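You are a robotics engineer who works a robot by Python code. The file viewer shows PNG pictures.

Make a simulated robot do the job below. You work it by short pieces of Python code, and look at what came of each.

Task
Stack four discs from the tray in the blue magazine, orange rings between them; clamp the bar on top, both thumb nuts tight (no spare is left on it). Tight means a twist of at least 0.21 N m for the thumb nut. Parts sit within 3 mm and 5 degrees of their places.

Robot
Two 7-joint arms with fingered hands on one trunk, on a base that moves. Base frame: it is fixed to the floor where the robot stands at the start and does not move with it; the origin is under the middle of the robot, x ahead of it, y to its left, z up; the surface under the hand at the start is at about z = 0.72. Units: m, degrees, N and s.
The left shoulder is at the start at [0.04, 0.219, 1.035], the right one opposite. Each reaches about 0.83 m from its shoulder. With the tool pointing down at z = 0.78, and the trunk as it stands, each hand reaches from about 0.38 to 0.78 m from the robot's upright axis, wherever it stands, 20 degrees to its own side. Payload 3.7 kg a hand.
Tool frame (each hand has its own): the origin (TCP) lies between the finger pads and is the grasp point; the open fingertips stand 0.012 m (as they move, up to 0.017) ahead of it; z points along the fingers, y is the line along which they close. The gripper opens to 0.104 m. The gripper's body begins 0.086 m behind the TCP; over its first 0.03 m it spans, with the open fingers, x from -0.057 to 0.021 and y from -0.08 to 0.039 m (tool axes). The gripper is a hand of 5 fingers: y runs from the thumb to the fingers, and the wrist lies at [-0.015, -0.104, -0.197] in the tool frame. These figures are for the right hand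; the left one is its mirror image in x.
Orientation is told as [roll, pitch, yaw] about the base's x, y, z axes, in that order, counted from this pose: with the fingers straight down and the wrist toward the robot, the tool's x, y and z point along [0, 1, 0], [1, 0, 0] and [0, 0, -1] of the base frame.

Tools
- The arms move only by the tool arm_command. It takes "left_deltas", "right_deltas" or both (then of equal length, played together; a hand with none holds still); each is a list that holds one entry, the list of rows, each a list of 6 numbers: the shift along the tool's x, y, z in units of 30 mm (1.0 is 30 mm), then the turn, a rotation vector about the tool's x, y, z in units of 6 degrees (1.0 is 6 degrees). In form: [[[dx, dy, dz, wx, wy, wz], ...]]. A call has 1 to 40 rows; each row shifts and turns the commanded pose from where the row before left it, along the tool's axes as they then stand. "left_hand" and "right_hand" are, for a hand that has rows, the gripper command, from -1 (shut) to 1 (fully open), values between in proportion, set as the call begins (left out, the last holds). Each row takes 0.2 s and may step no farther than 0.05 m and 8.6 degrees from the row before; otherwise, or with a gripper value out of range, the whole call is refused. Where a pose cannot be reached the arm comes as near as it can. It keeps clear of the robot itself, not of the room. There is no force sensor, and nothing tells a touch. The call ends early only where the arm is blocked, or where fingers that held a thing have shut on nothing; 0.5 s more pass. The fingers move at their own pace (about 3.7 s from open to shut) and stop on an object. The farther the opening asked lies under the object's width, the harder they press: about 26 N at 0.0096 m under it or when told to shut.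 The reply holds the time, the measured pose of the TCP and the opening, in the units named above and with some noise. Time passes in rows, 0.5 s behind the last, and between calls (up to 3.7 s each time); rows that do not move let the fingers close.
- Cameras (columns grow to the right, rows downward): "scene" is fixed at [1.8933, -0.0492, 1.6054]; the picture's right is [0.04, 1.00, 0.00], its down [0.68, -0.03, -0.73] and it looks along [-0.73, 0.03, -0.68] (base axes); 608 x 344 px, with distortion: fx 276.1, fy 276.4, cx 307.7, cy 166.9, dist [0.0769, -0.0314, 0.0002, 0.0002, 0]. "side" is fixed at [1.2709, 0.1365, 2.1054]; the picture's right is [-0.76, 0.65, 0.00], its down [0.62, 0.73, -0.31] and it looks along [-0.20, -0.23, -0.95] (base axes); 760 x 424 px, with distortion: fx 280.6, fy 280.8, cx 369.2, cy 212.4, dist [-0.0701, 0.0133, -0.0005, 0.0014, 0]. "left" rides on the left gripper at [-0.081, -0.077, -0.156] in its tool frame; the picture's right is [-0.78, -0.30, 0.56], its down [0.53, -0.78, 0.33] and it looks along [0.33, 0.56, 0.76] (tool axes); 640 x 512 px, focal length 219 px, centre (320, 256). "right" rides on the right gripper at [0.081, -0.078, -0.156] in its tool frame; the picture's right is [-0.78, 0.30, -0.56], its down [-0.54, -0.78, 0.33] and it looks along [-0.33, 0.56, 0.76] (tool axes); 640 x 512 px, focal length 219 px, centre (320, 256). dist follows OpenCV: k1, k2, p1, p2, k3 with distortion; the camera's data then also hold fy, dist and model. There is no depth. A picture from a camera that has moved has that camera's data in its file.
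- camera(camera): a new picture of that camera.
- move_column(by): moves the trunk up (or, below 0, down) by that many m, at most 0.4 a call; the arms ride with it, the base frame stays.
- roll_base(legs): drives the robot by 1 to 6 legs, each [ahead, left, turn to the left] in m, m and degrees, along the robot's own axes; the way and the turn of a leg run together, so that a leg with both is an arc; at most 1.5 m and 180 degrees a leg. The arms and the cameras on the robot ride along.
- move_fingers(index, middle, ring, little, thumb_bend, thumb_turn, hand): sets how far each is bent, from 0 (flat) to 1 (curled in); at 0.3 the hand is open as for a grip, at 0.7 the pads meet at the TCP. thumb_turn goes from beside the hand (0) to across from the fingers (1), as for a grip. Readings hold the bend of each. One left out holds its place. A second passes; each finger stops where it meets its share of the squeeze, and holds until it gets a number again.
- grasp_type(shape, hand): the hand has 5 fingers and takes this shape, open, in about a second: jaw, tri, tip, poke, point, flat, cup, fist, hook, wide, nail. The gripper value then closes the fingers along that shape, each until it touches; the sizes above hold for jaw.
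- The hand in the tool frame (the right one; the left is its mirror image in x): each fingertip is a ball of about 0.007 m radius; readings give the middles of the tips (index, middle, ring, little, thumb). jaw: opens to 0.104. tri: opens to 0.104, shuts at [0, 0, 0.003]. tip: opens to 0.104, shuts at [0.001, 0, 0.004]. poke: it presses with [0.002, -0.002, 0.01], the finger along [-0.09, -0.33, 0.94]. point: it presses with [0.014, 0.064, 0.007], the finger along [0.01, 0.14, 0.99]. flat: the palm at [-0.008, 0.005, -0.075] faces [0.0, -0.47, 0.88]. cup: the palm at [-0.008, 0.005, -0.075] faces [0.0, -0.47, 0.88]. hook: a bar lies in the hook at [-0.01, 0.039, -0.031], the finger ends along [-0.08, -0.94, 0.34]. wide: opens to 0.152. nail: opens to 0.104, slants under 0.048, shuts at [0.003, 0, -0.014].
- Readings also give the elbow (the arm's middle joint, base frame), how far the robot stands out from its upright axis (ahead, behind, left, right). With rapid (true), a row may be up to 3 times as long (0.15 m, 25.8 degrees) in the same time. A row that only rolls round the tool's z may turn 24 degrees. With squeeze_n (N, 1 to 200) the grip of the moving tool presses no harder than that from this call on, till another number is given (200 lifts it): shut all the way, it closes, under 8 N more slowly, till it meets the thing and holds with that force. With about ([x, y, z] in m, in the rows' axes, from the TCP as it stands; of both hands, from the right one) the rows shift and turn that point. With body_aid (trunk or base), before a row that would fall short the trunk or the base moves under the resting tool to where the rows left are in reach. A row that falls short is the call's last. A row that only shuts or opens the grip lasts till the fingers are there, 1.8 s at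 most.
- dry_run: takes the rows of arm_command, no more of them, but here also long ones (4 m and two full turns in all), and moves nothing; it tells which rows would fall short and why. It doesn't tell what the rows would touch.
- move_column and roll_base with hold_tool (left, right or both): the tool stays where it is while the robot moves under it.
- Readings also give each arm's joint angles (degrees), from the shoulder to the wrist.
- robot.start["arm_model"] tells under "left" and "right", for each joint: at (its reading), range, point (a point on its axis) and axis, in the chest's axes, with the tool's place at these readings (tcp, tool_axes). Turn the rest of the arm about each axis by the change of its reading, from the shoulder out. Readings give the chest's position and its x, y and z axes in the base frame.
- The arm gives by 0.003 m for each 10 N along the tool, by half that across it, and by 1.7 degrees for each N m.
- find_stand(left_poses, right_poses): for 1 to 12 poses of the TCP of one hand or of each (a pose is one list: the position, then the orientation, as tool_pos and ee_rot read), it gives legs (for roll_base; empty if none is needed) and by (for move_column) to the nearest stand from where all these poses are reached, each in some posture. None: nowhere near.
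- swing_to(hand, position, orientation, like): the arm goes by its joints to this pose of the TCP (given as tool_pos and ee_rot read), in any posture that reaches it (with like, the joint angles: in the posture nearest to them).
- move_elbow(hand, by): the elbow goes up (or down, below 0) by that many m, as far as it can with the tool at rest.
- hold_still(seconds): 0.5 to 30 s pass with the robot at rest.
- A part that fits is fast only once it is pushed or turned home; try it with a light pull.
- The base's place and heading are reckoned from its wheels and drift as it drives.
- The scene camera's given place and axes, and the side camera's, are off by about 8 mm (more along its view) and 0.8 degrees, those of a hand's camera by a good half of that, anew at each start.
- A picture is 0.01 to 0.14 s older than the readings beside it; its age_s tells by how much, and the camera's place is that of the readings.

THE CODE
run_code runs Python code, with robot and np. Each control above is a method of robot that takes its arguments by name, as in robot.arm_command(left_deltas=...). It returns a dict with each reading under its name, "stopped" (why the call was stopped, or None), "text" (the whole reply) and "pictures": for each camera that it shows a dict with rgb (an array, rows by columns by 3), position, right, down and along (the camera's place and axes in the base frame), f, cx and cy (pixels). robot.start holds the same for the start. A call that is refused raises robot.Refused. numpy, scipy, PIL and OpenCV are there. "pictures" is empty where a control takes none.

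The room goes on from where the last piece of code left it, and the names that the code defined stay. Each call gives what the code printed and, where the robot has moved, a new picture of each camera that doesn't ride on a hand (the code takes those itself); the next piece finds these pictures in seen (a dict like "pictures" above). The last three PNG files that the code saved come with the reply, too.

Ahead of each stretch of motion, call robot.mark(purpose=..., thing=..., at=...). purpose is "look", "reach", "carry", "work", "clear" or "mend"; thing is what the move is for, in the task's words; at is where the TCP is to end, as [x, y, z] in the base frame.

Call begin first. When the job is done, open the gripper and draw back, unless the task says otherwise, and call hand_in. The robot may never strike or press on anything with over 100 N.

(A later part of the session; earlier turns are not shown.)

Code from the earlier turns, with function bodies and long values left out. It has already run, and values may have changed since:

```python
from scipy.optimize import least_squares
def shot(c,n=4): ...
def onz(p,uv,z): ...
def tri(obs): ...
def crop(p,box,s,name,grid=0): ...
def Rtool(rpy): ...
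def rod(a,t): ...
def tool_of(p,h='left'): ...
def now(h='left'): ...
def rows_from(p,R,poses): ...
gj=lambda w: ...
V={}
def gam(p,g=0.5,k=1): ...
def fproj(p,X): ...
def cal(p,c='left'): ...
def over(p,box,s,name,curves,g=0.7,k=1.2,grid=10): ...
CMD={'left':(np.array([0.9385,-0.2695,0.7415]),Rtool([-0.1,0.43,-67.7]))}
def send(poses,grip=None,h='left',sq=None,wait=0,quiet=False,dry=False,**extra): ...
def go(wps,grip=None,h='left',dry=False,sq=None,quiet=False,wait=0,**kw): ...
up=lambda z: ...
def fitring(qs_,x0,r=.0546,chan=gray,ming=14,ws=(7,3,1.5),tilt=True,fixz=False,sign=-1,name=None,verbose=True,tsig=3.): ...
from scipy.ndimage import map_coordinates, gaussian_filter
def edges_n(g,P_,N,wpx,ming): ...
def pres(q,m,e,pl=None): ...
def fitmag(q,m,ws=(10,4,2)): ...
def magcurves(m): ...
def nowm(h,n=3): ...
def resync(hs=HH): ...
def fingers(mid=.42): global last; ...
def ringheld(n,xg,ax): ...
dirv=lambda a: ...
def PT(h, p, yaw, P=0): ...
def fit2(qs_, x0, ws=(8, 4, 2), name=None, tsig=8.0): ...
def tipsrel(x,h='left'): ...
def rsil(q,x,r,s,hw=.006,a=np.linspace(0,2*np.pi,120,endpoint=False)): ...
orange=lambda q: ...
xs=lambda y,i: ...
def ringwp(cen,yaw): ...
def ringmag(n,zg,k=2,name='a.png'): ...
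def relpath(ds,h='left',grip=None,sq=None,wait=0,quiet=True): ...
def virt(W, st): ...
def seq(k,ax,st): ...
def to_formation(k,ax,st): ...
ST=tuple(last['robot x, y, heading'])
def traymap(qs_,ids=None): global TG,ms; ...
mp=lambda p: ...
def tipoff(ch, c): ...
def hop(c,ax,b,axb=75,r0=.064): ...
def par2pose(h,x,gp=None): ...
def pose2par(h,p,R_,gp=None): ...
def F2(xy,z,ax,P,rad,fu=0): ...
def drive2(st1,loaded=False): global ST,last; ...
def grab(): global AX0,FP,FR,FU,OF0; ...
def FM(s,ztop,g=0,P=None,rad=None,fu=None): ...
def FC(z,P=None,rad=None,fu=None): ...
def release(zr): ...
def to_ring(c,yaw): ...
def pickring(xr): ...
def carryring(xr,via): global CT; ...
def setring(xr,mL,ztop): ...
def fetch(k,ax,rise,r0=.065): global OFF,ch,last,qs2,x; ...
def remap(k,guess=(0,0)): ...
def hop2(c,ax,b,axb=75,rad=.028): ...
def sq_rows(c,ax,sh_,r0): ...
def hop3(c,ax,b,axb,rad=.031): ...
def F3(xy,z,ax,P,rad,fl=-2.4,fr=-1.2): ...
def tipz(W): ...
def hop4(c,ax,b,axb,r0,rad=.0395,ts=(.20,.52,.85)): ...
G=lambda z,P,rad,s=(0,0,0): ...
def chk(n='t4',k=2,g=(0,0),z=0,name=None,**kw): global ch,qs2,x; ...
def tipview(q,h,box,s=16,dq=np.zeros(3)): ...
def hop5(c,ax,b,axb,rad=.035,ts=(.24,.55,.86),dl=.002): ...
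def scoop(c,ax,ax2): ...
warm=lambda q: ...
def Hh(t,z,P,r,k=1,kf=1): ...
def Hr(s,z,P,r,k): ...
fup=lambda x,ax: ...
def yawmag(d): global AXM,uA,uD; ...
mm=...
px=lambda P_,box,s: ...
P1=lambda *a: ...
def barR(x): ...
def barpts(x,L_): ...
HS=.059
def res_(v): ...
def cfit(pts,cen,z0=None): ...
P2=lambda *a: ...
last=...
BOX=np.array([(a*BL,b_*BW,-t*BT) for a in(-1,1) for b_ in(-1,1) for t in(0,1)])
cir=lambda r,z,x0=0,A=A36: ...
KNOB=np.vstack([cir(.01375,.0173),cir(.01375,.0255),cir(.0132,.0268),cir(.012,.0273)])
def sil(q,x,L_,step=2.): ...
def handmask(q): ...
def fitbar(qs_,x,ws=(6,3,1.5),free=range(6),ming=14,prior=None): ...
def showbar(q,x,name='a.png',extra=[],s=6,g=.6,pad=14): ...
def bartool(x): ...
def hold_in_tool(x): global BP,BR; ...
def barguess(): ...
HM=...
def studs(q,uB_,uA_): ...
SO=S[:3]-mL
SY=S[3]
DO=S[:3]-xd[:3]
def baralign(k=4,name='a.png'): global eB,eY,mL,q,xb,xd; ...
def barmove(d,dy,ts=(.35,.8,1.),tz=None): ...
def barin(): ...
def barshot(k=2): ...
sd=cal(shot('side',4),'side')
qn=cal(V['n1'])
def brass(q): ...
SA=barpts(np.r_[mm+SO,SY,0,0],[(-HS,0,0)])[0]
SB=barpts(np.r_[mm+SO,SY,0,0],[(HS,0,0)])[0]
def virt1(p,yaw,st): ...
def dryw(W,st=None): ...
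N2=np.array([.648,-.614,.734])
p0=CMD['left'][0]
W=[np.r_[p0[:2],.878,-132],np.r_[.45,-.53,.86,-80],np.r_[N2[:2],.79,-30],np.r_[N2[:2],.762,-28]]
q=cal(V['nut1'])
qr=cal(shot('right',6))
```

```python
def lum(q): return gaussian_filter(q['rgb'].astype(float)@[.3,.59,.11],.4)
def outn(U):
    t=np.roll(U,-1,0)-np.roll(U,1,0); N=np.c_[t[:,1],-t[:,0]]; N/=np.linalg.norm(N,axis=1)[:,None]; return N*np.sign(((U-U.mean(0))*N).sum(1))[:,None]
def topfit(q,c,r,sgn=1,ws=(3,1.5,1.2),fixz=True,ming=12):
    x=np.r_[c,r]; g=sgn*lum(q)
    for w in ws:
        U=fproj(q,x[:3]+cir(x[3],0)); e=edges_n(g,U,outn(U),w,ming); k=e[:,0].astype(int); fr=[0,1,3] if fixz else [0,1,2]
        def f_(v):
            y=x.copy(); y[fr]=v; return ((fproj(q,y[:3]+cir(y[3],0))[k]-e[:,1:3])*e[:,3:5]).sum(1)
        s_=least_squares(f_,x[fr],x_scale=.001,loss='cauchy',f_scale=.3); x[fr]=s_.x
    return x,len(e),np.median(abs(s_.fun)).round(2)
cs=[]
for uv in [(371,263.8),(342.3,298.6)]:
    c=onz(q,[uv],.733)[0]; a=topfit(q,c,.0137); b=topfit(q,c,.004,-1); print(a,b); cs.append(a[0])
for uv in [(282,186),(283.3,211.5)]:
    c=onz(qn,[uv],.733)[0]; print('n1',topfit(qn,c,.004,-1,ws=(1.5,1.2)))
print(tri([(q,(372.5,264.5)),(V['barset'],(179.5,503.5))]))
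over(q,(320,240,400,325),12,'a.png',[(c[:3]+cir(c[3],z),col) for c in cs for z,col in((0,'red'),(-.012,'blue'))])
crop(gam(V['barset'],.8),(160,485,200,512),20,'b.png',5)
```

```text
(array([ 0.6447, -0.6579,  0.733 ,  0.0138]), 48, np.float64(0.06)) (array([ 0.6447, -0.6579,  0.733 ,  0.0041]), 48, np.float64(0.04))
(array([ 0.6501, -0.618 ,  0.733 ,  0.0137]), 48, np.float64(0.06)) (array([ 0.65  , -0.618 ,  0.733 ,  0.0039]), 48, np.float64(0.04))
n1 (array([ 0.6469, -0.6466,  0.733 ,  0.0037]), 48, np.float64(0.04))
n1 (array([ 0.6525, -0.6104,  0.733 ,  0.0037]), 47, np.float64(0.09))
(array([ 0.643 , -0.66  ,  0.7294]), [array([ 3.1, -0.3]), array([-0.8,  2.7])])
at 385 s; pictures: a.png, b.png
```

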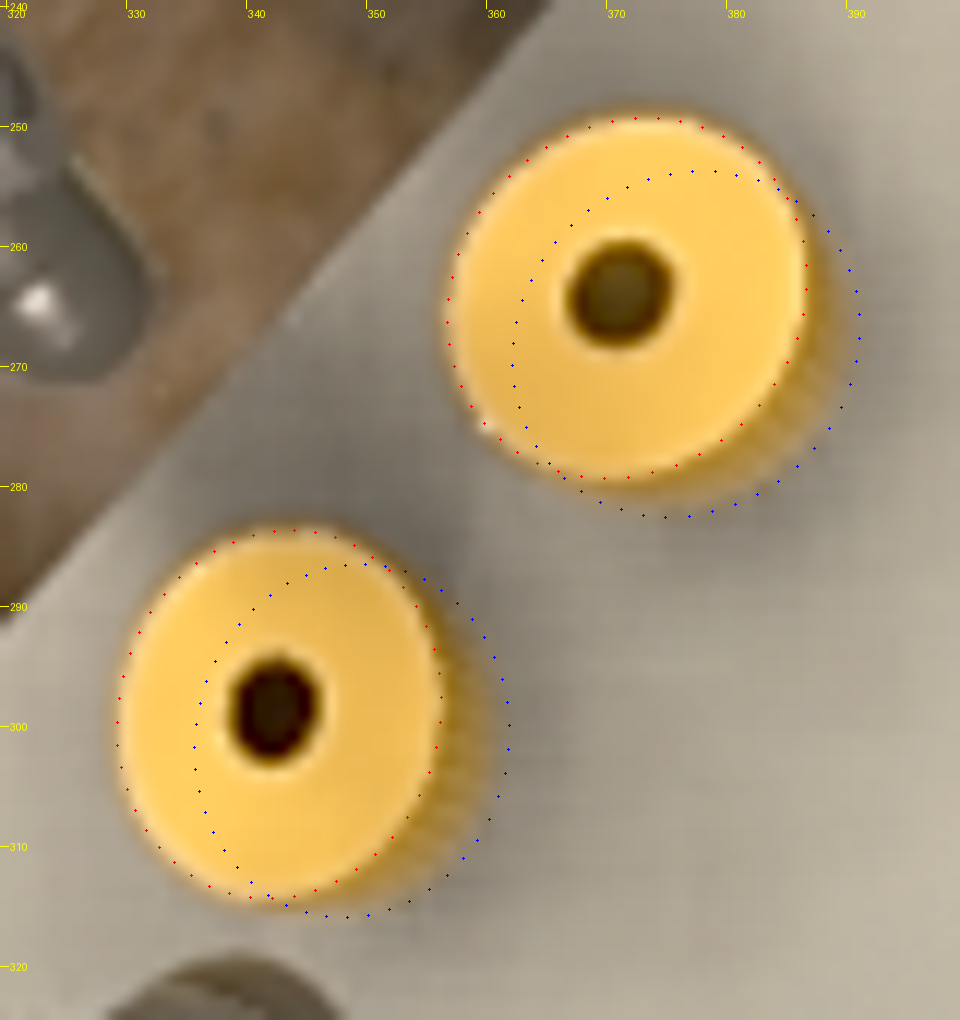

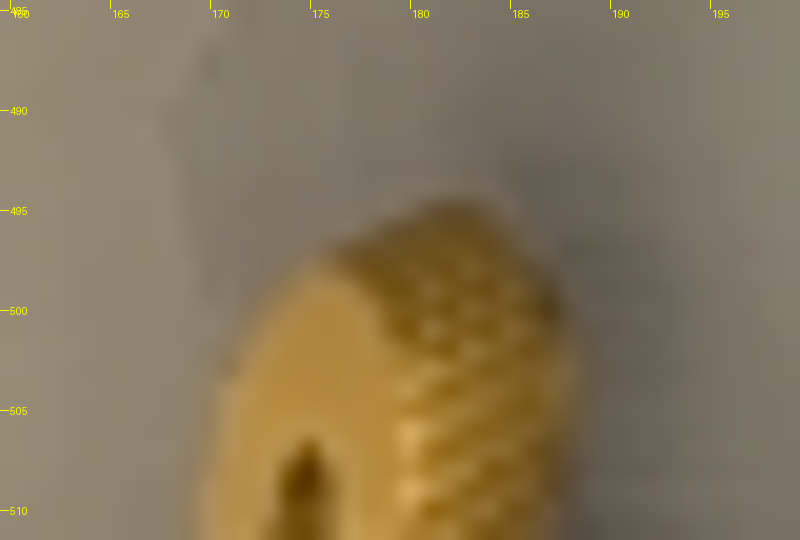

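```python
print(tri([(q,(371,263.8)),(V['barset'],(174.7,509.5))]))
N1=cs[0][:3].copy(); N2=cs[1][:3].copy(); NR=.01375; NT=np.array([-.0007,-.0009,0])
p_,R_=now('left'); d=N2-R_@NT-p_; d[2]=.7325-p_[2]; print(d)
relpath([d*[a,a,b] for a,b in((.5,.2),(.9,.5),(1,.75),(1,.92),(1,1))])
def nutlook(c,name='a.png',k=4,fixz=False):
    global q
    q=cal(shot('left',k)); p_,R_=now('left'); h=topfit(q,c,.004,-1,ws=(4,2,1.2))[0]; a=topfit(q,h[:3],NR,ws=(1.5,1.2),fixz=fixz)
    print('   nut',a,'in tool',(R_.T@(a[0][:3]-p_)*1e3).round(1))
    if name: over(q,(290,250,380,340),10,name,[(a[0][:3]+cir(NR,0),'red'),(a[0][:3]+cir(NR,-.012),'blue'),(a[0][:3]+cir(.004,0)[::3],'red')])
    return a[0][:3]
c=nutlook(N2)
```

```text
(array([ 0.6433, -0.6581,  0.7356]), [array([ 0.5, -0. ]), array([-0.1,  0.4])])
[ 0.0021 -0.0012 -0.0285]
  !! left joints allow a turn about the tool's z of [70.0, -40.0]
  rows 5 err mm [-1.6 -1.5  1.4] deg(tool) [-0.29  0.22  0.18] w 0.0396
   nut (array([ 0.6488, -0.6186,  0.7345,  0.0138]), 42, np.float64(0.09)) in tool [-1.5  1.2  0.4]
at 387 s; pictures: scene, side, a.png
```

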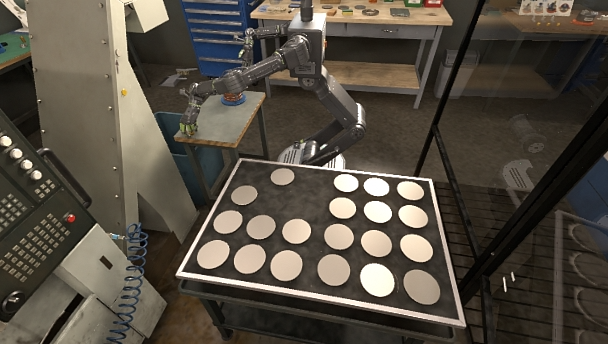

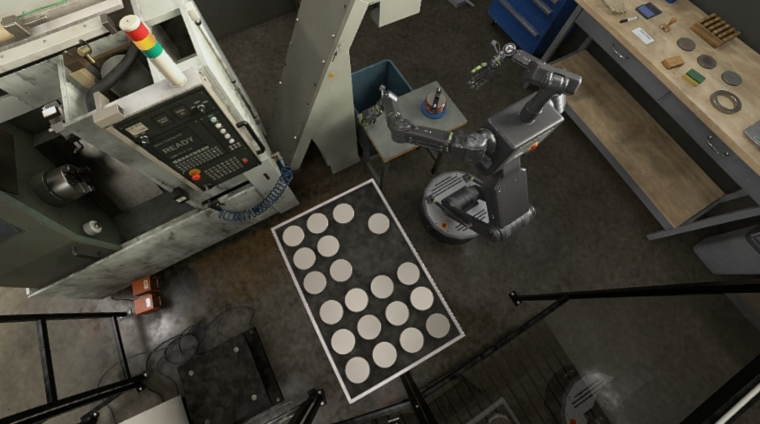

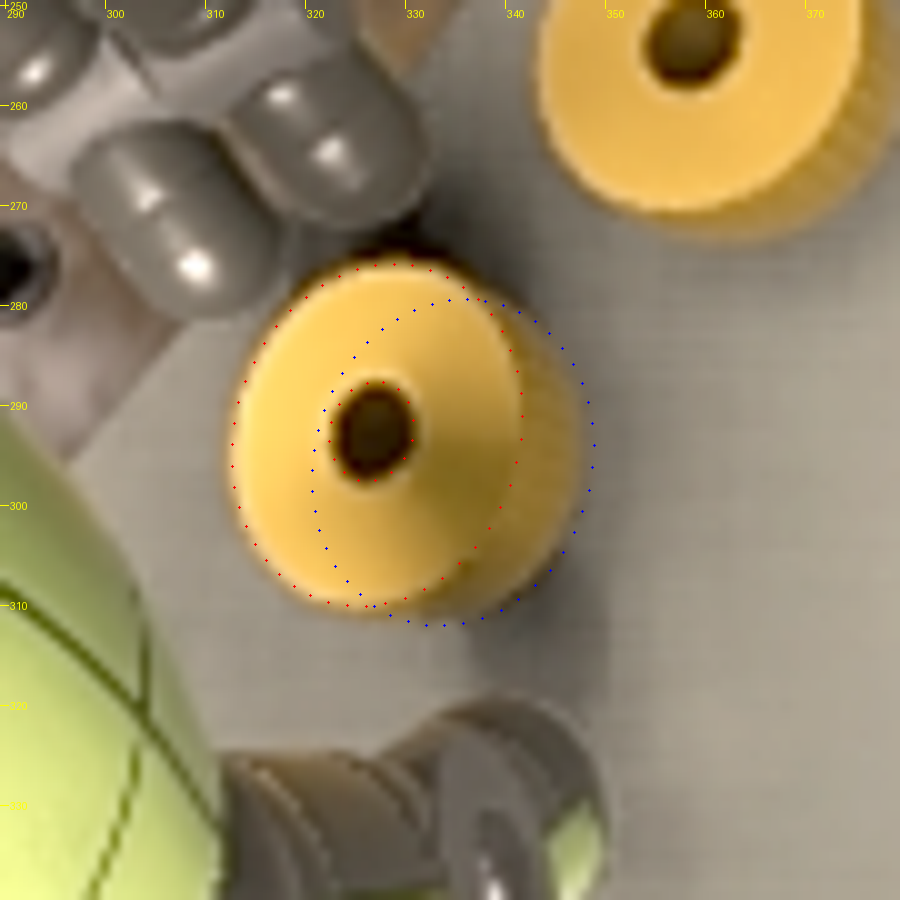

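```python
R_=CMD['left'][1]; d=R_@[-.0004,.0015,.0004]
r=relpath([d]*5,grip=-1,sq=14); print(r['left_fingertips'])
c=nutlook(c)
```

```text
!! left joints allow a turn about the tool's z of [70.0, -30.0]
  rows 5 err mm [ 0.1 -2.4  1.1] deg(tool) [-0.35  0.22  0.12] w 0.0215
[[-0.0096, 0.018, 0.0043], [0.0101, 0.0173, 0.0043], [0.0246, -0.0069, -0.0606], [0.0363, -0.0082, -0.0661], [0.0002, -0.0165, 0.0019]]
   nut (array([ 0.6536, -0.6192,  0.7336,  0.0138]), 38, np.float64(0.18)) in tool [0.6 2.2 0.6]
at 388 s; pictures: scene, side, a.png
```

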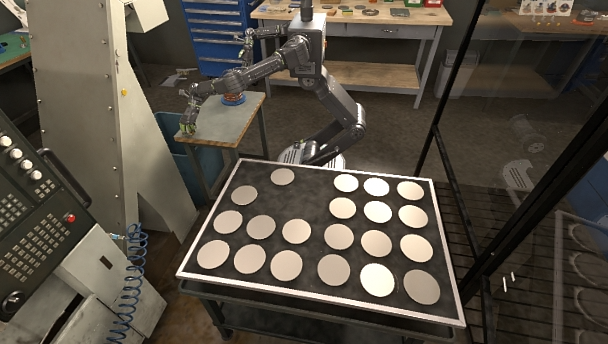

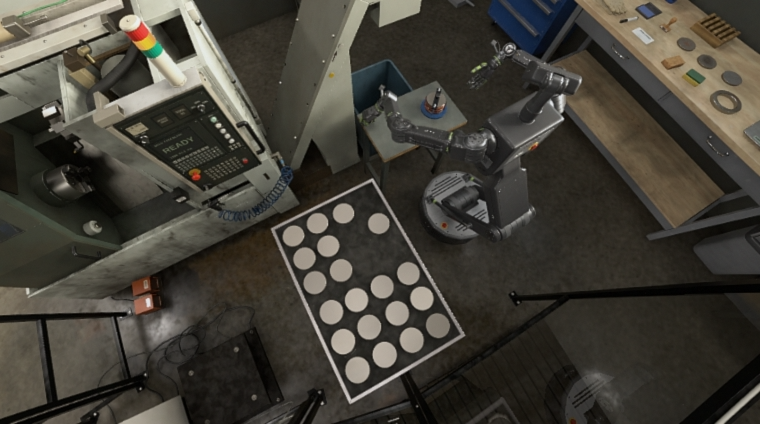

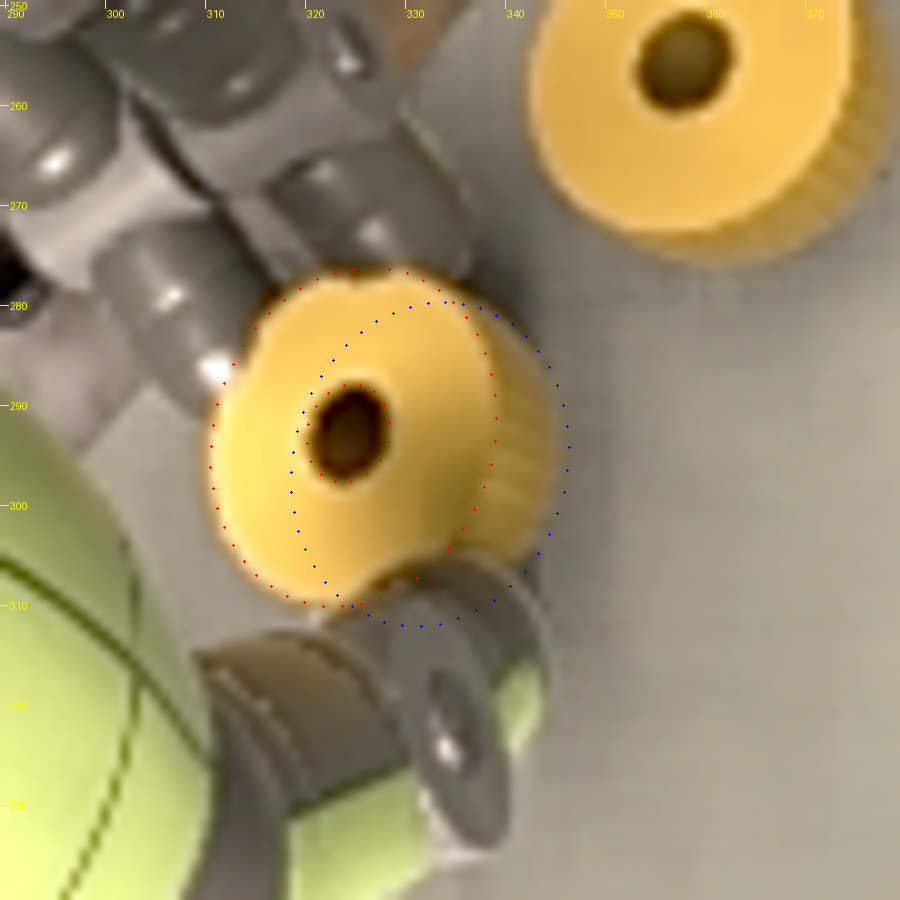

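```python
robot.mark(purpose="carry",thing="thumb nut",at=(SA+up(.005)).tolist())
r=relpath([(0,0,.004),(-.001,.001,.011),(-.006,.004,.02),(-.014,.009,.028)]); print(r['left_fingertips'])
def tip3():
    T=np.array(last['left_fingertips'])[[0,1,4]]; A=2*(T[1:,:2]-T[0,:2]); b=(T[1:,:2]**2).sum(1)-(T[0,:2]**2).sum(); c=np.linalg.solve(A,b); return c,np.linalg.norm(T[0,:2]-c)
def TP(v):
    p_,R_=now('left'); return p_+R_@np.array(v)
c=nutlook(TP([0,.001,0])); print(tip3())
```

```text
!! left joints allow a turn about the tool's z of [70.0, -40.0]
  rows 4 err mm [ 0.  -2.9  3.9] deg(tool) [-0.28  0.13  0.16] w 0.0215
[[-0.0077, 0.0185, 0.0037], [0.0101, 0.0173, 0.0043], [0.0245, -0.004, -0.0668], [0.0362, -0.0051, -0.0709], [0.0002, -0.0165, 0.0019]]
   nut (array([ 0.64  , -0.6101,  0.7637,  0.0138]), 42, np.float64(0.15)) in tool [1.4 2.4 1.4]
(array([0.0001, 0.0019]), np.float64(0.018373590172051146))
at 389 s; pictures: scene, side, a.png
```

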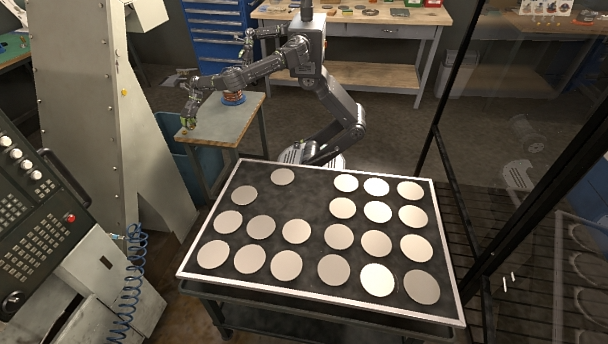

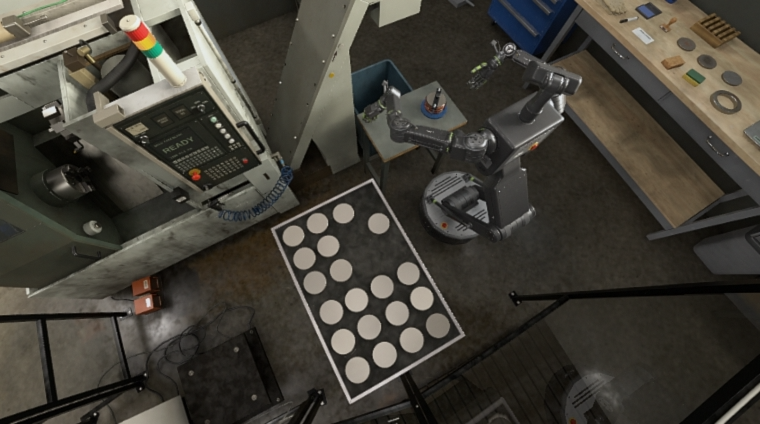

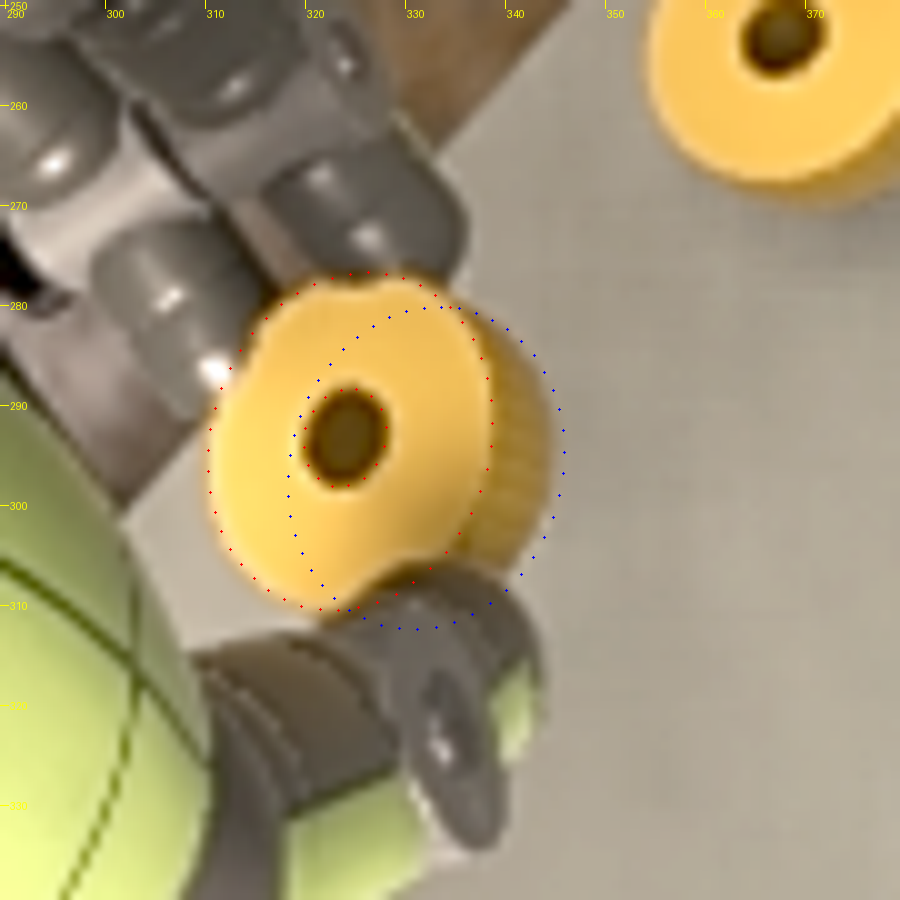

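```python
NR=.0135; NH=.0115
p0=CMD['left'][0]; e0=np.array([.0003,-.0012,0]); t=SA-Rtool([0,0,22])@[0,.001,0]-e0
W=[np.r_[.45,-.50,.865,0],np.r_[t[:2],.862,22],np.r_[t[:2],.840,22]]
go(W,dry=True,rad=.03)
r=go(W,rad=.03)
c=nutlook(TP([0,.001,-.001]),name=None,k=6); V['nutA0']=q; print(tip3())
crop(gam(q,.7),(270,230,450,410),6,'a.png',10)
qr=cal(shot('right',6),'right'); crop(gam(qr,.7),(235,245,325,335),10,'b.png',10)
```

```text
12 every row is in reach
left fingertips at the last pose, as now bent (base frame): [[0.345, -0.435, 0.839], [0.338, -0.419, 0.839], [0.312, -0.413, 0.909], [0.307, -0.402, 0.914], [0.31, -0.441, 0.841]]
t 392.2 stop None pos [0.3236, -0.4336, 0.8438] rot [0.0, -0.3, 21.6] w 0.0215 q [88.1, -3.3, -103.3, 61.8, -83.1, 114.6, 3.7] el [0.4867, -0.346, 1.1023]
  cam-derived [ 0.3225 -0.4342  0.8429] [ 0.04 -0.36 21.62] bend [0.63, 0.63, 1.0, 1.0, 0.62, 1.0]
  tips [[-0.0073, 0.0165, 0.0033], [0.0095, 0.0155, 0.0025], [0.0245, -0.004, -0.0668], [0.0362, -0.0051, -0.0709], [0.0003, -0.0185, 0.0024]]
  !! left joints allow a turn about the tool's z of [170.0, -170.0]
  rows 12 err mm [-0.5 -1.1  2.9] deg(tool) [-0.36  0.04  0.38] w 0.0215
   nut (array([ 0.3238, -0.4321,  0.8414,  0.0135]), 21, np.float64(0.2)) in tool [1.5 1.9 1.4]
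(array([ 0.0001, -0.0002]), np.float64(0.01829007505192193))
at 392 s; pictures: scene, side, a.png, b.png
```

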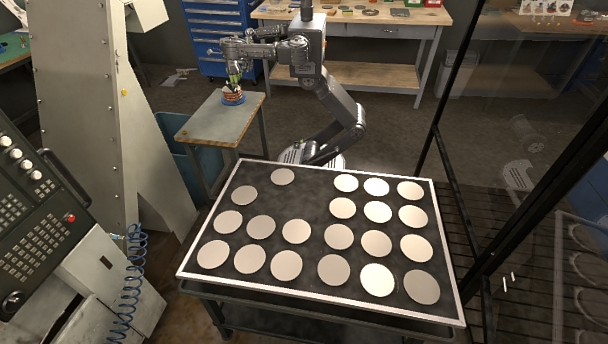

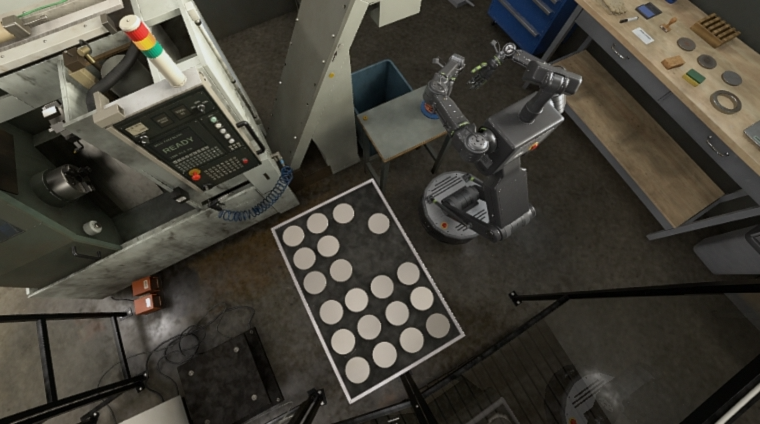

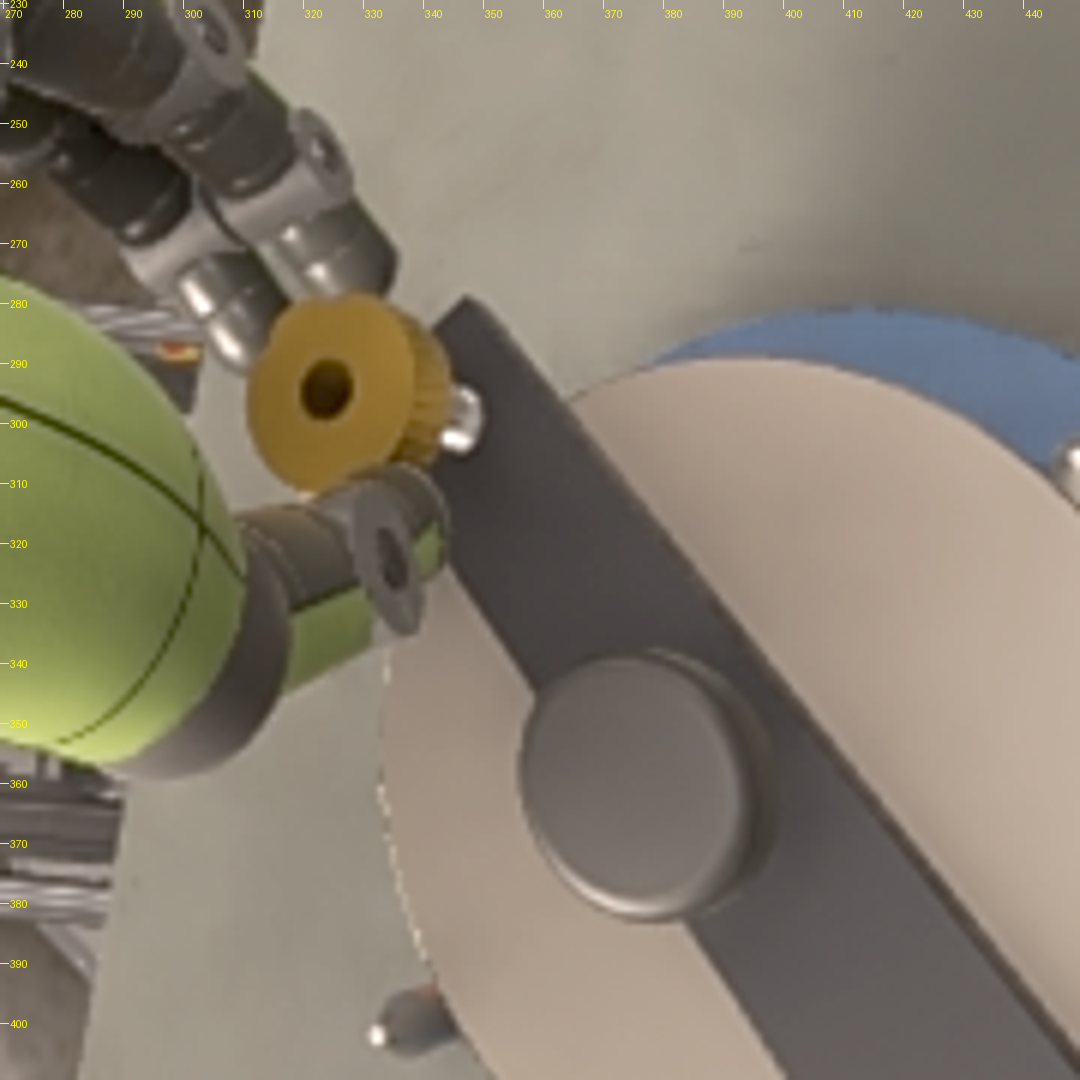

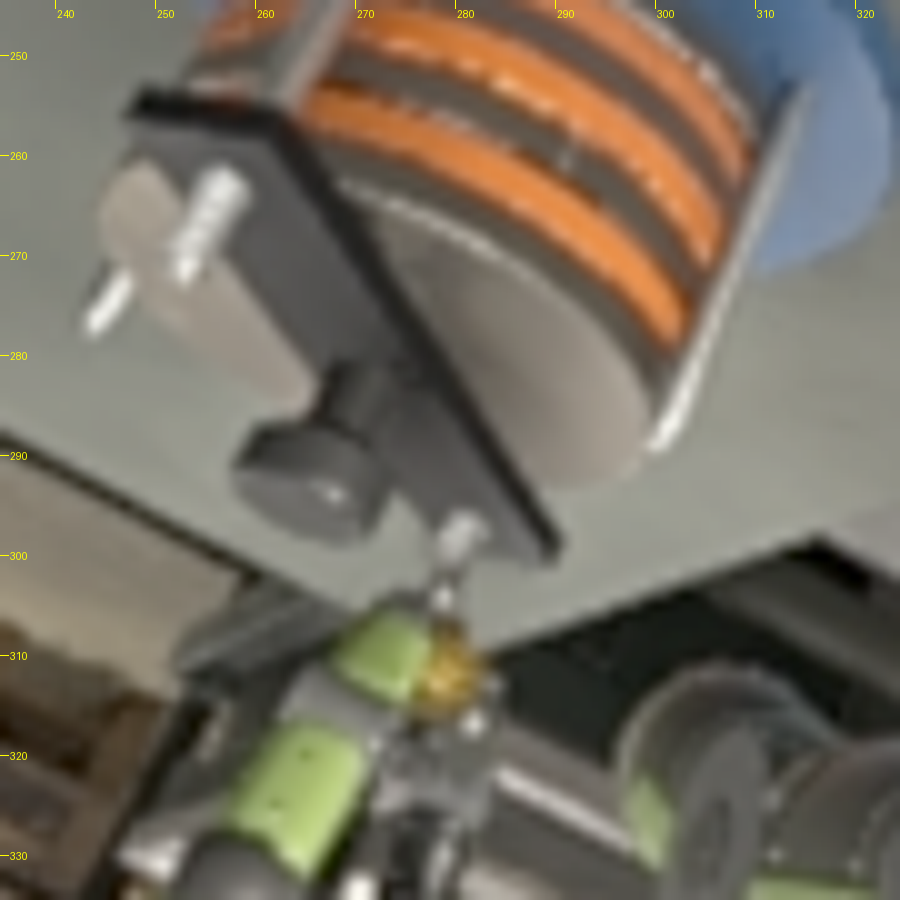

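```python
def brass(q):
    a=q['rgb'].astype(float); return gaussian_filter(np.clip(np.minimum(2*(a[...,0]-a[...,1]),a[...,1]-a[...,2]),0,None)/(a.sum(2)+60)*600,.3)
def nx(x): return np.r_[x[:3],0,x[3:5]]
def NUT(r,h): return np.vstack([cir(r,0),cir(r,-h)])
def fitnut(q,x,free=range(5),ws=(3,1.5,1.2),held=False,prior=None,verbose=True):
    x=np.array(x,float); free=list(free); g=brass(q); gl=-lum(q); p_,R_=tool_of(q,'left')
    for w in ws:
        L0=NUT(*x[5:7]); P_,N,h=sil(q,nx(x),L0,1.2); e=edges_n(g,fproj(q,barpts(nx(x),P_)),N,w,22); Pn=P_[e[:,0].astype(int)]/[x[5],x[5],x[6]]
        if held:
            v=Pn*[1,1,0]@R_; a=np.degrees(np.arctan2(v[:,0],v[:,1])); ok=(abs(a)>48)&(a<150)&(a>-120); e=e[ok]; Pn=Pn[ok]
        U=fproj(q,barpts(nx(x),cir(x[7],0))); eh=edges_n(gl,U,outn(U),w,10)[::2]; k=eh[:,0].astype(int)
        def f_(v):
            y=x.copy(); y[free]=v
            return np.r_[((fproj(q,barpts(nx(y),Pn*[y[5],y[5],y[6]]))-e[:,1:3])*e[:,3:5]).sum(1),((fproj(q,barpts(nx(y),cir(y[7],0)))[k]-eh[:,1:3])*eh[:,3:5]).sum(1),prior(y) if prior else []]
        s_=least_squares(f_,x[free],x_scale=np.array([.001]*3+[.02]*2+[.001]*3)[free],loss='cauchy',f_scale=.3); x[free]=s_.x
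    if verbose: print('   nut',x[:3].round(4),'tilt',np.degrees(x[3:5]).round(1),'r,h,rh',(x[5:]*1e3).round(2),len(e),len(eh),np.median(abs(s_.fun)).round(2))
    return x
q1=cal(V['nut1'])
for uv in [(371,263.8),(342.3,298.6)]:
    x=fitnut(q1,np.r_[onz(q1,[uv],.7345)[0],0,0,.0138,.0115,.004],[0,1,5,6,7]); fitnut(q1,x,[0,1,2,3,4,7])
ND=x[5:].copy()
q=V['nutA0']; p_,R_=now('left')
for fr in ([0,1,2,7],[0,1,2,3,4,7]):
    xn=fitnut(q,np.r_[TP([0,.001,-.001]),0,0,ND],fr,held=True); print((R_.T@(xn[:3]-p_)*1e3).round(1))
mL=fitmag(q,mm,ws=(6,3,2)); xd=fitring([q],mL+SO-DO,r=.0538,chan=warm,ws=(2,1.5),tilt=False,fixz=True,verbose=False)
q['mask']=HM; xb=fitbar([q],np.r_[mL[:2]+SO[:2],mL[2]+.072,SY,0,0],ws=(3,2,1.5),free=range(4))
print('stud by plate',mL+SA-mm,'by disc',xd[:3]+DO+SA-mm-SO,'by bar',barpts(xb,[(-HS,0,.0175)]))
su=mL+SA-mm
over(q,(300,265,400,390),9,'a.png',[(barpts(nx(xn),NUT(*xn[5:7])),'red'),(su+cir(.0031,0)[::4],'lime'),(su+cir(.004,-.0175)[::3],'lime'),(barpts(xb,cir(.0049,0,-HS)[::3]),'cyan'),(barpts(xb,sil(q,xb,BOX,3)[0]),'cyan'),(barpts(xb,sil(q,xb,KNOB,3)[0]),'cyan')])
showbar(q,xb,'b.png',extra=[(mL+SB-mm+cir(.0031,0)[::4],'lime')],s=6,pad=20)
uv=fproj(q,[mL+SB-mm-up(.008)])[0].round().astype(int); crop(q,(uv[0]-16,uv[1]-16,uv[0]+16,uv[1]+16),24,'c.png',5)
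```

```text
nut [ 0.644  -0.658   0.7345] tilt [0. 0.] r,h,rh [14.37  3.8   4.04] 46 24 0.15
   nut [ 0.6441 -0.6578  0.7341] tilt [-5.7 -0.3] r,h,rh [14.37  3.8   4.04] 48 24 0.1
   nut [ 0.6492 -0.6184  0.7345] tilt [0. 0.] r,h,rh [14.12  6.8   3.87] 52 24 0.23
   nut [ 0.6492 -0.6182  0.7345] tilt [-8.3 -0.6] r,h,rh [14.12  6.8   3.93] 47 24 0.17
   nut [ 0.3253 -0.4275  0.8343] tilt [0. 0.] r,h,rh [14.12  6.8   4.34] 23 24 0.17
[5.2 5.  8.6]
   nut [ 0.3249 -0.4282  0.8356] tilt [-2.6 -1.5] r,h,rh [14.12  6.8   4.35] 23 24 0.09
[4.7 4.4 7.3]
   mag [ 0.277  -0.4685  0.7364] 60 0.08
   bar [ 0.2751 -0.4678  0.8069] [-145.2    0.     0. ] [216] med 0.08
stud by plate [ 0.3255 -0.4358  0.8258] by disc [ 0.3256 -0.4349  0.8258] by bar [[ 0.3235 -0.4341  0.8244]]
at 392 s; pictures: a.png, b.png, c.png
```

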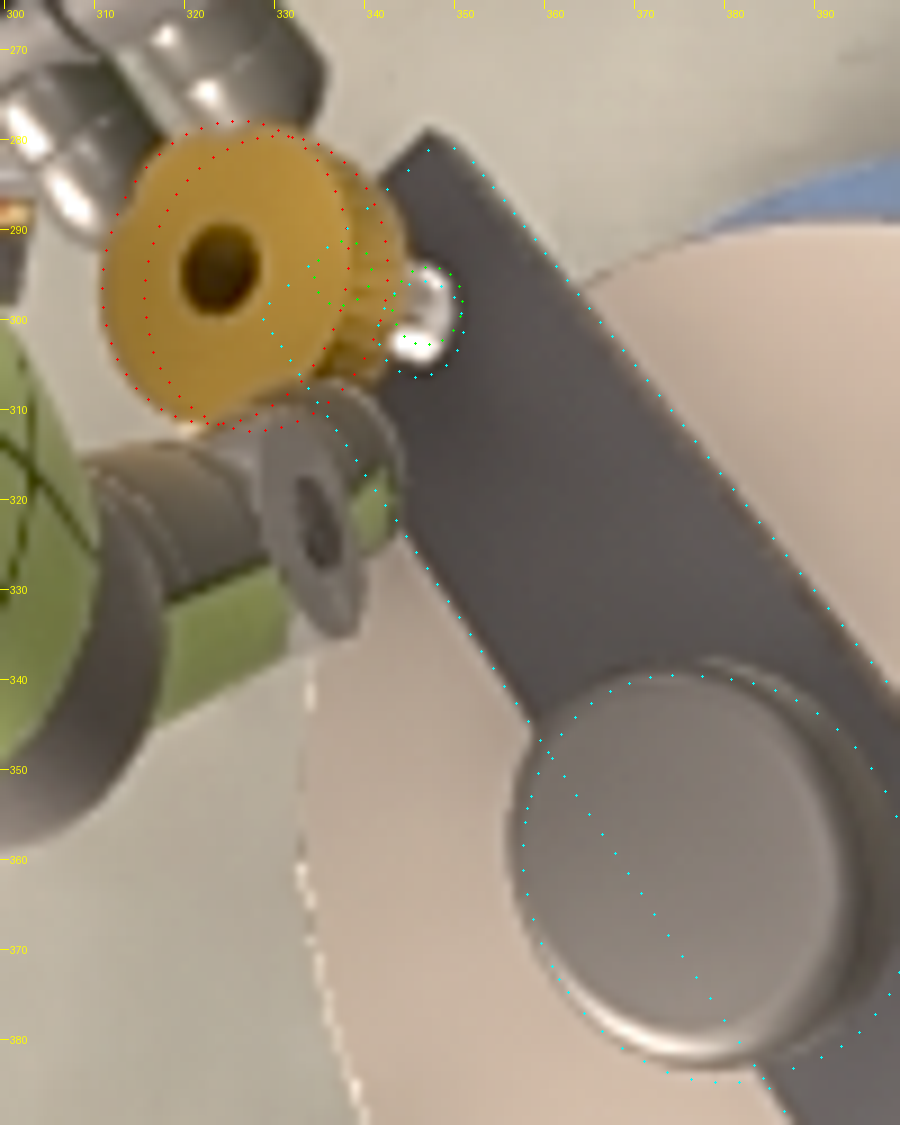

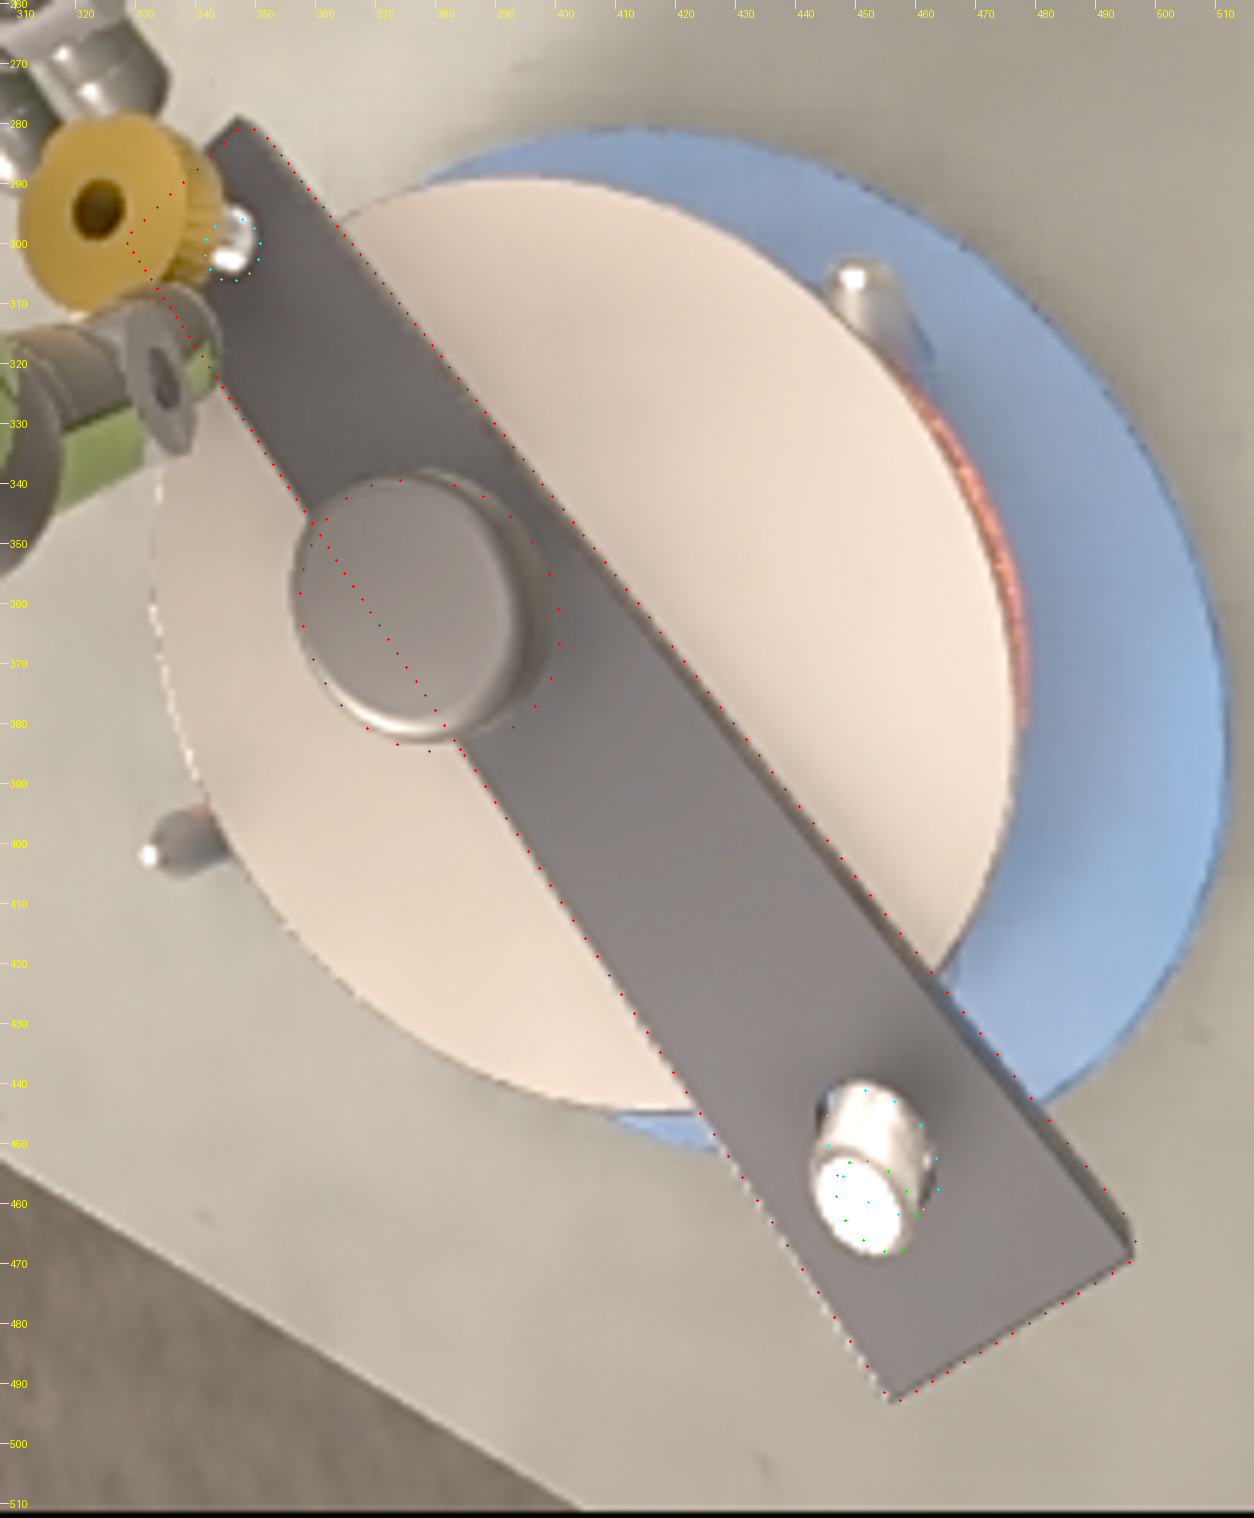

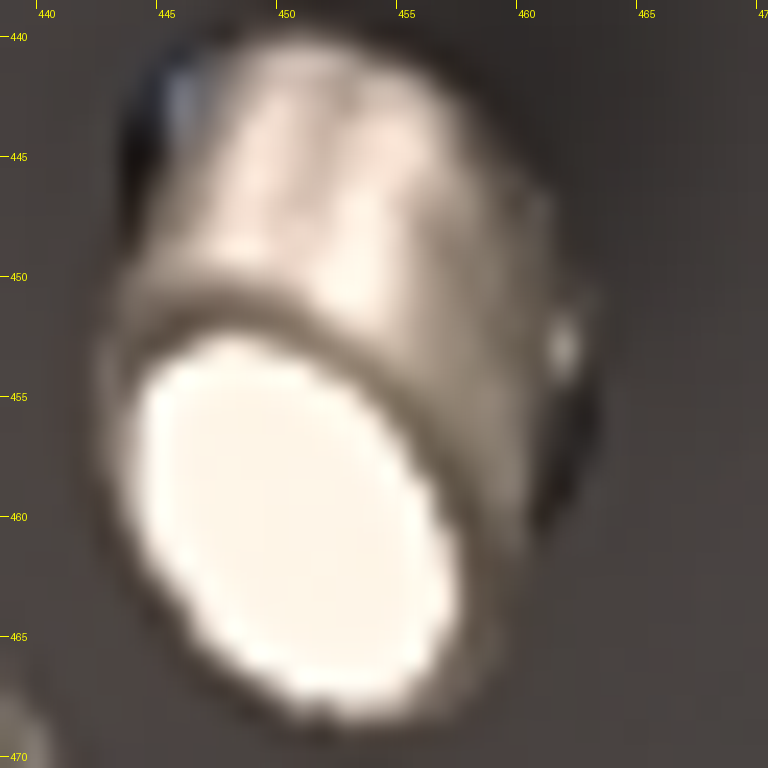

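```python
qr=cal(shot('right',12),'right'); V['nutA0R']=qr
mR=fitmag(qr,mm,ws=(6,3,2))
p_,R_=now('left')
h=topfit(q,TP([0,0,-.002]),.004,-1,ws=(2,1.2))[0]; uvh=fproj(q,h[:3])[0]; print(uvh)
# stud B top seen in the left picture
sb=topfit(q,mL+SB-mm,.0032,1,ws=(3,2),ming=40); print(sb, sb[0][:3]-(mL+SB-mm))
cur=[(mR+S_-mm+cir(.004,z)[::4],'lime') for S_ in (SA,SB) for z in (-.001,-.0175)]
for dz,col in ((-.003,'red'),(.003,'cyan')):
    c=onz(q,[uvh],p_[2]-dz)[0]; print(dz,c-su); cur.append((c+mR-mL+NUT(.0138,.0115)[::2],col))
cur.append((barpts(np.r_[xb[:3]+mR-mL,xb[3:]],KNOB[::2]),'yellow'))
over(qr,(245,255,300,325),18,'a.png',cur,g=.6)
crop(gam(V['barR'],.6),(245,255,300,325),18,'b.png',10)
```

```text
mag [ 0.2757 -0.4675  0.7354] 82 0.15
[323.927  294.4403]
(array([ 0.2282, -0.5015,  0.8258,  0.0031]), 48, np.float64(0.1)) [-0.0002  0.0014  0.    ]
-0.003 [-0.0033  0.001   0.0201]
0.003 [-0.0017  0.0049  0.0141]
at 392 s; pictures: a.png, b.png
```

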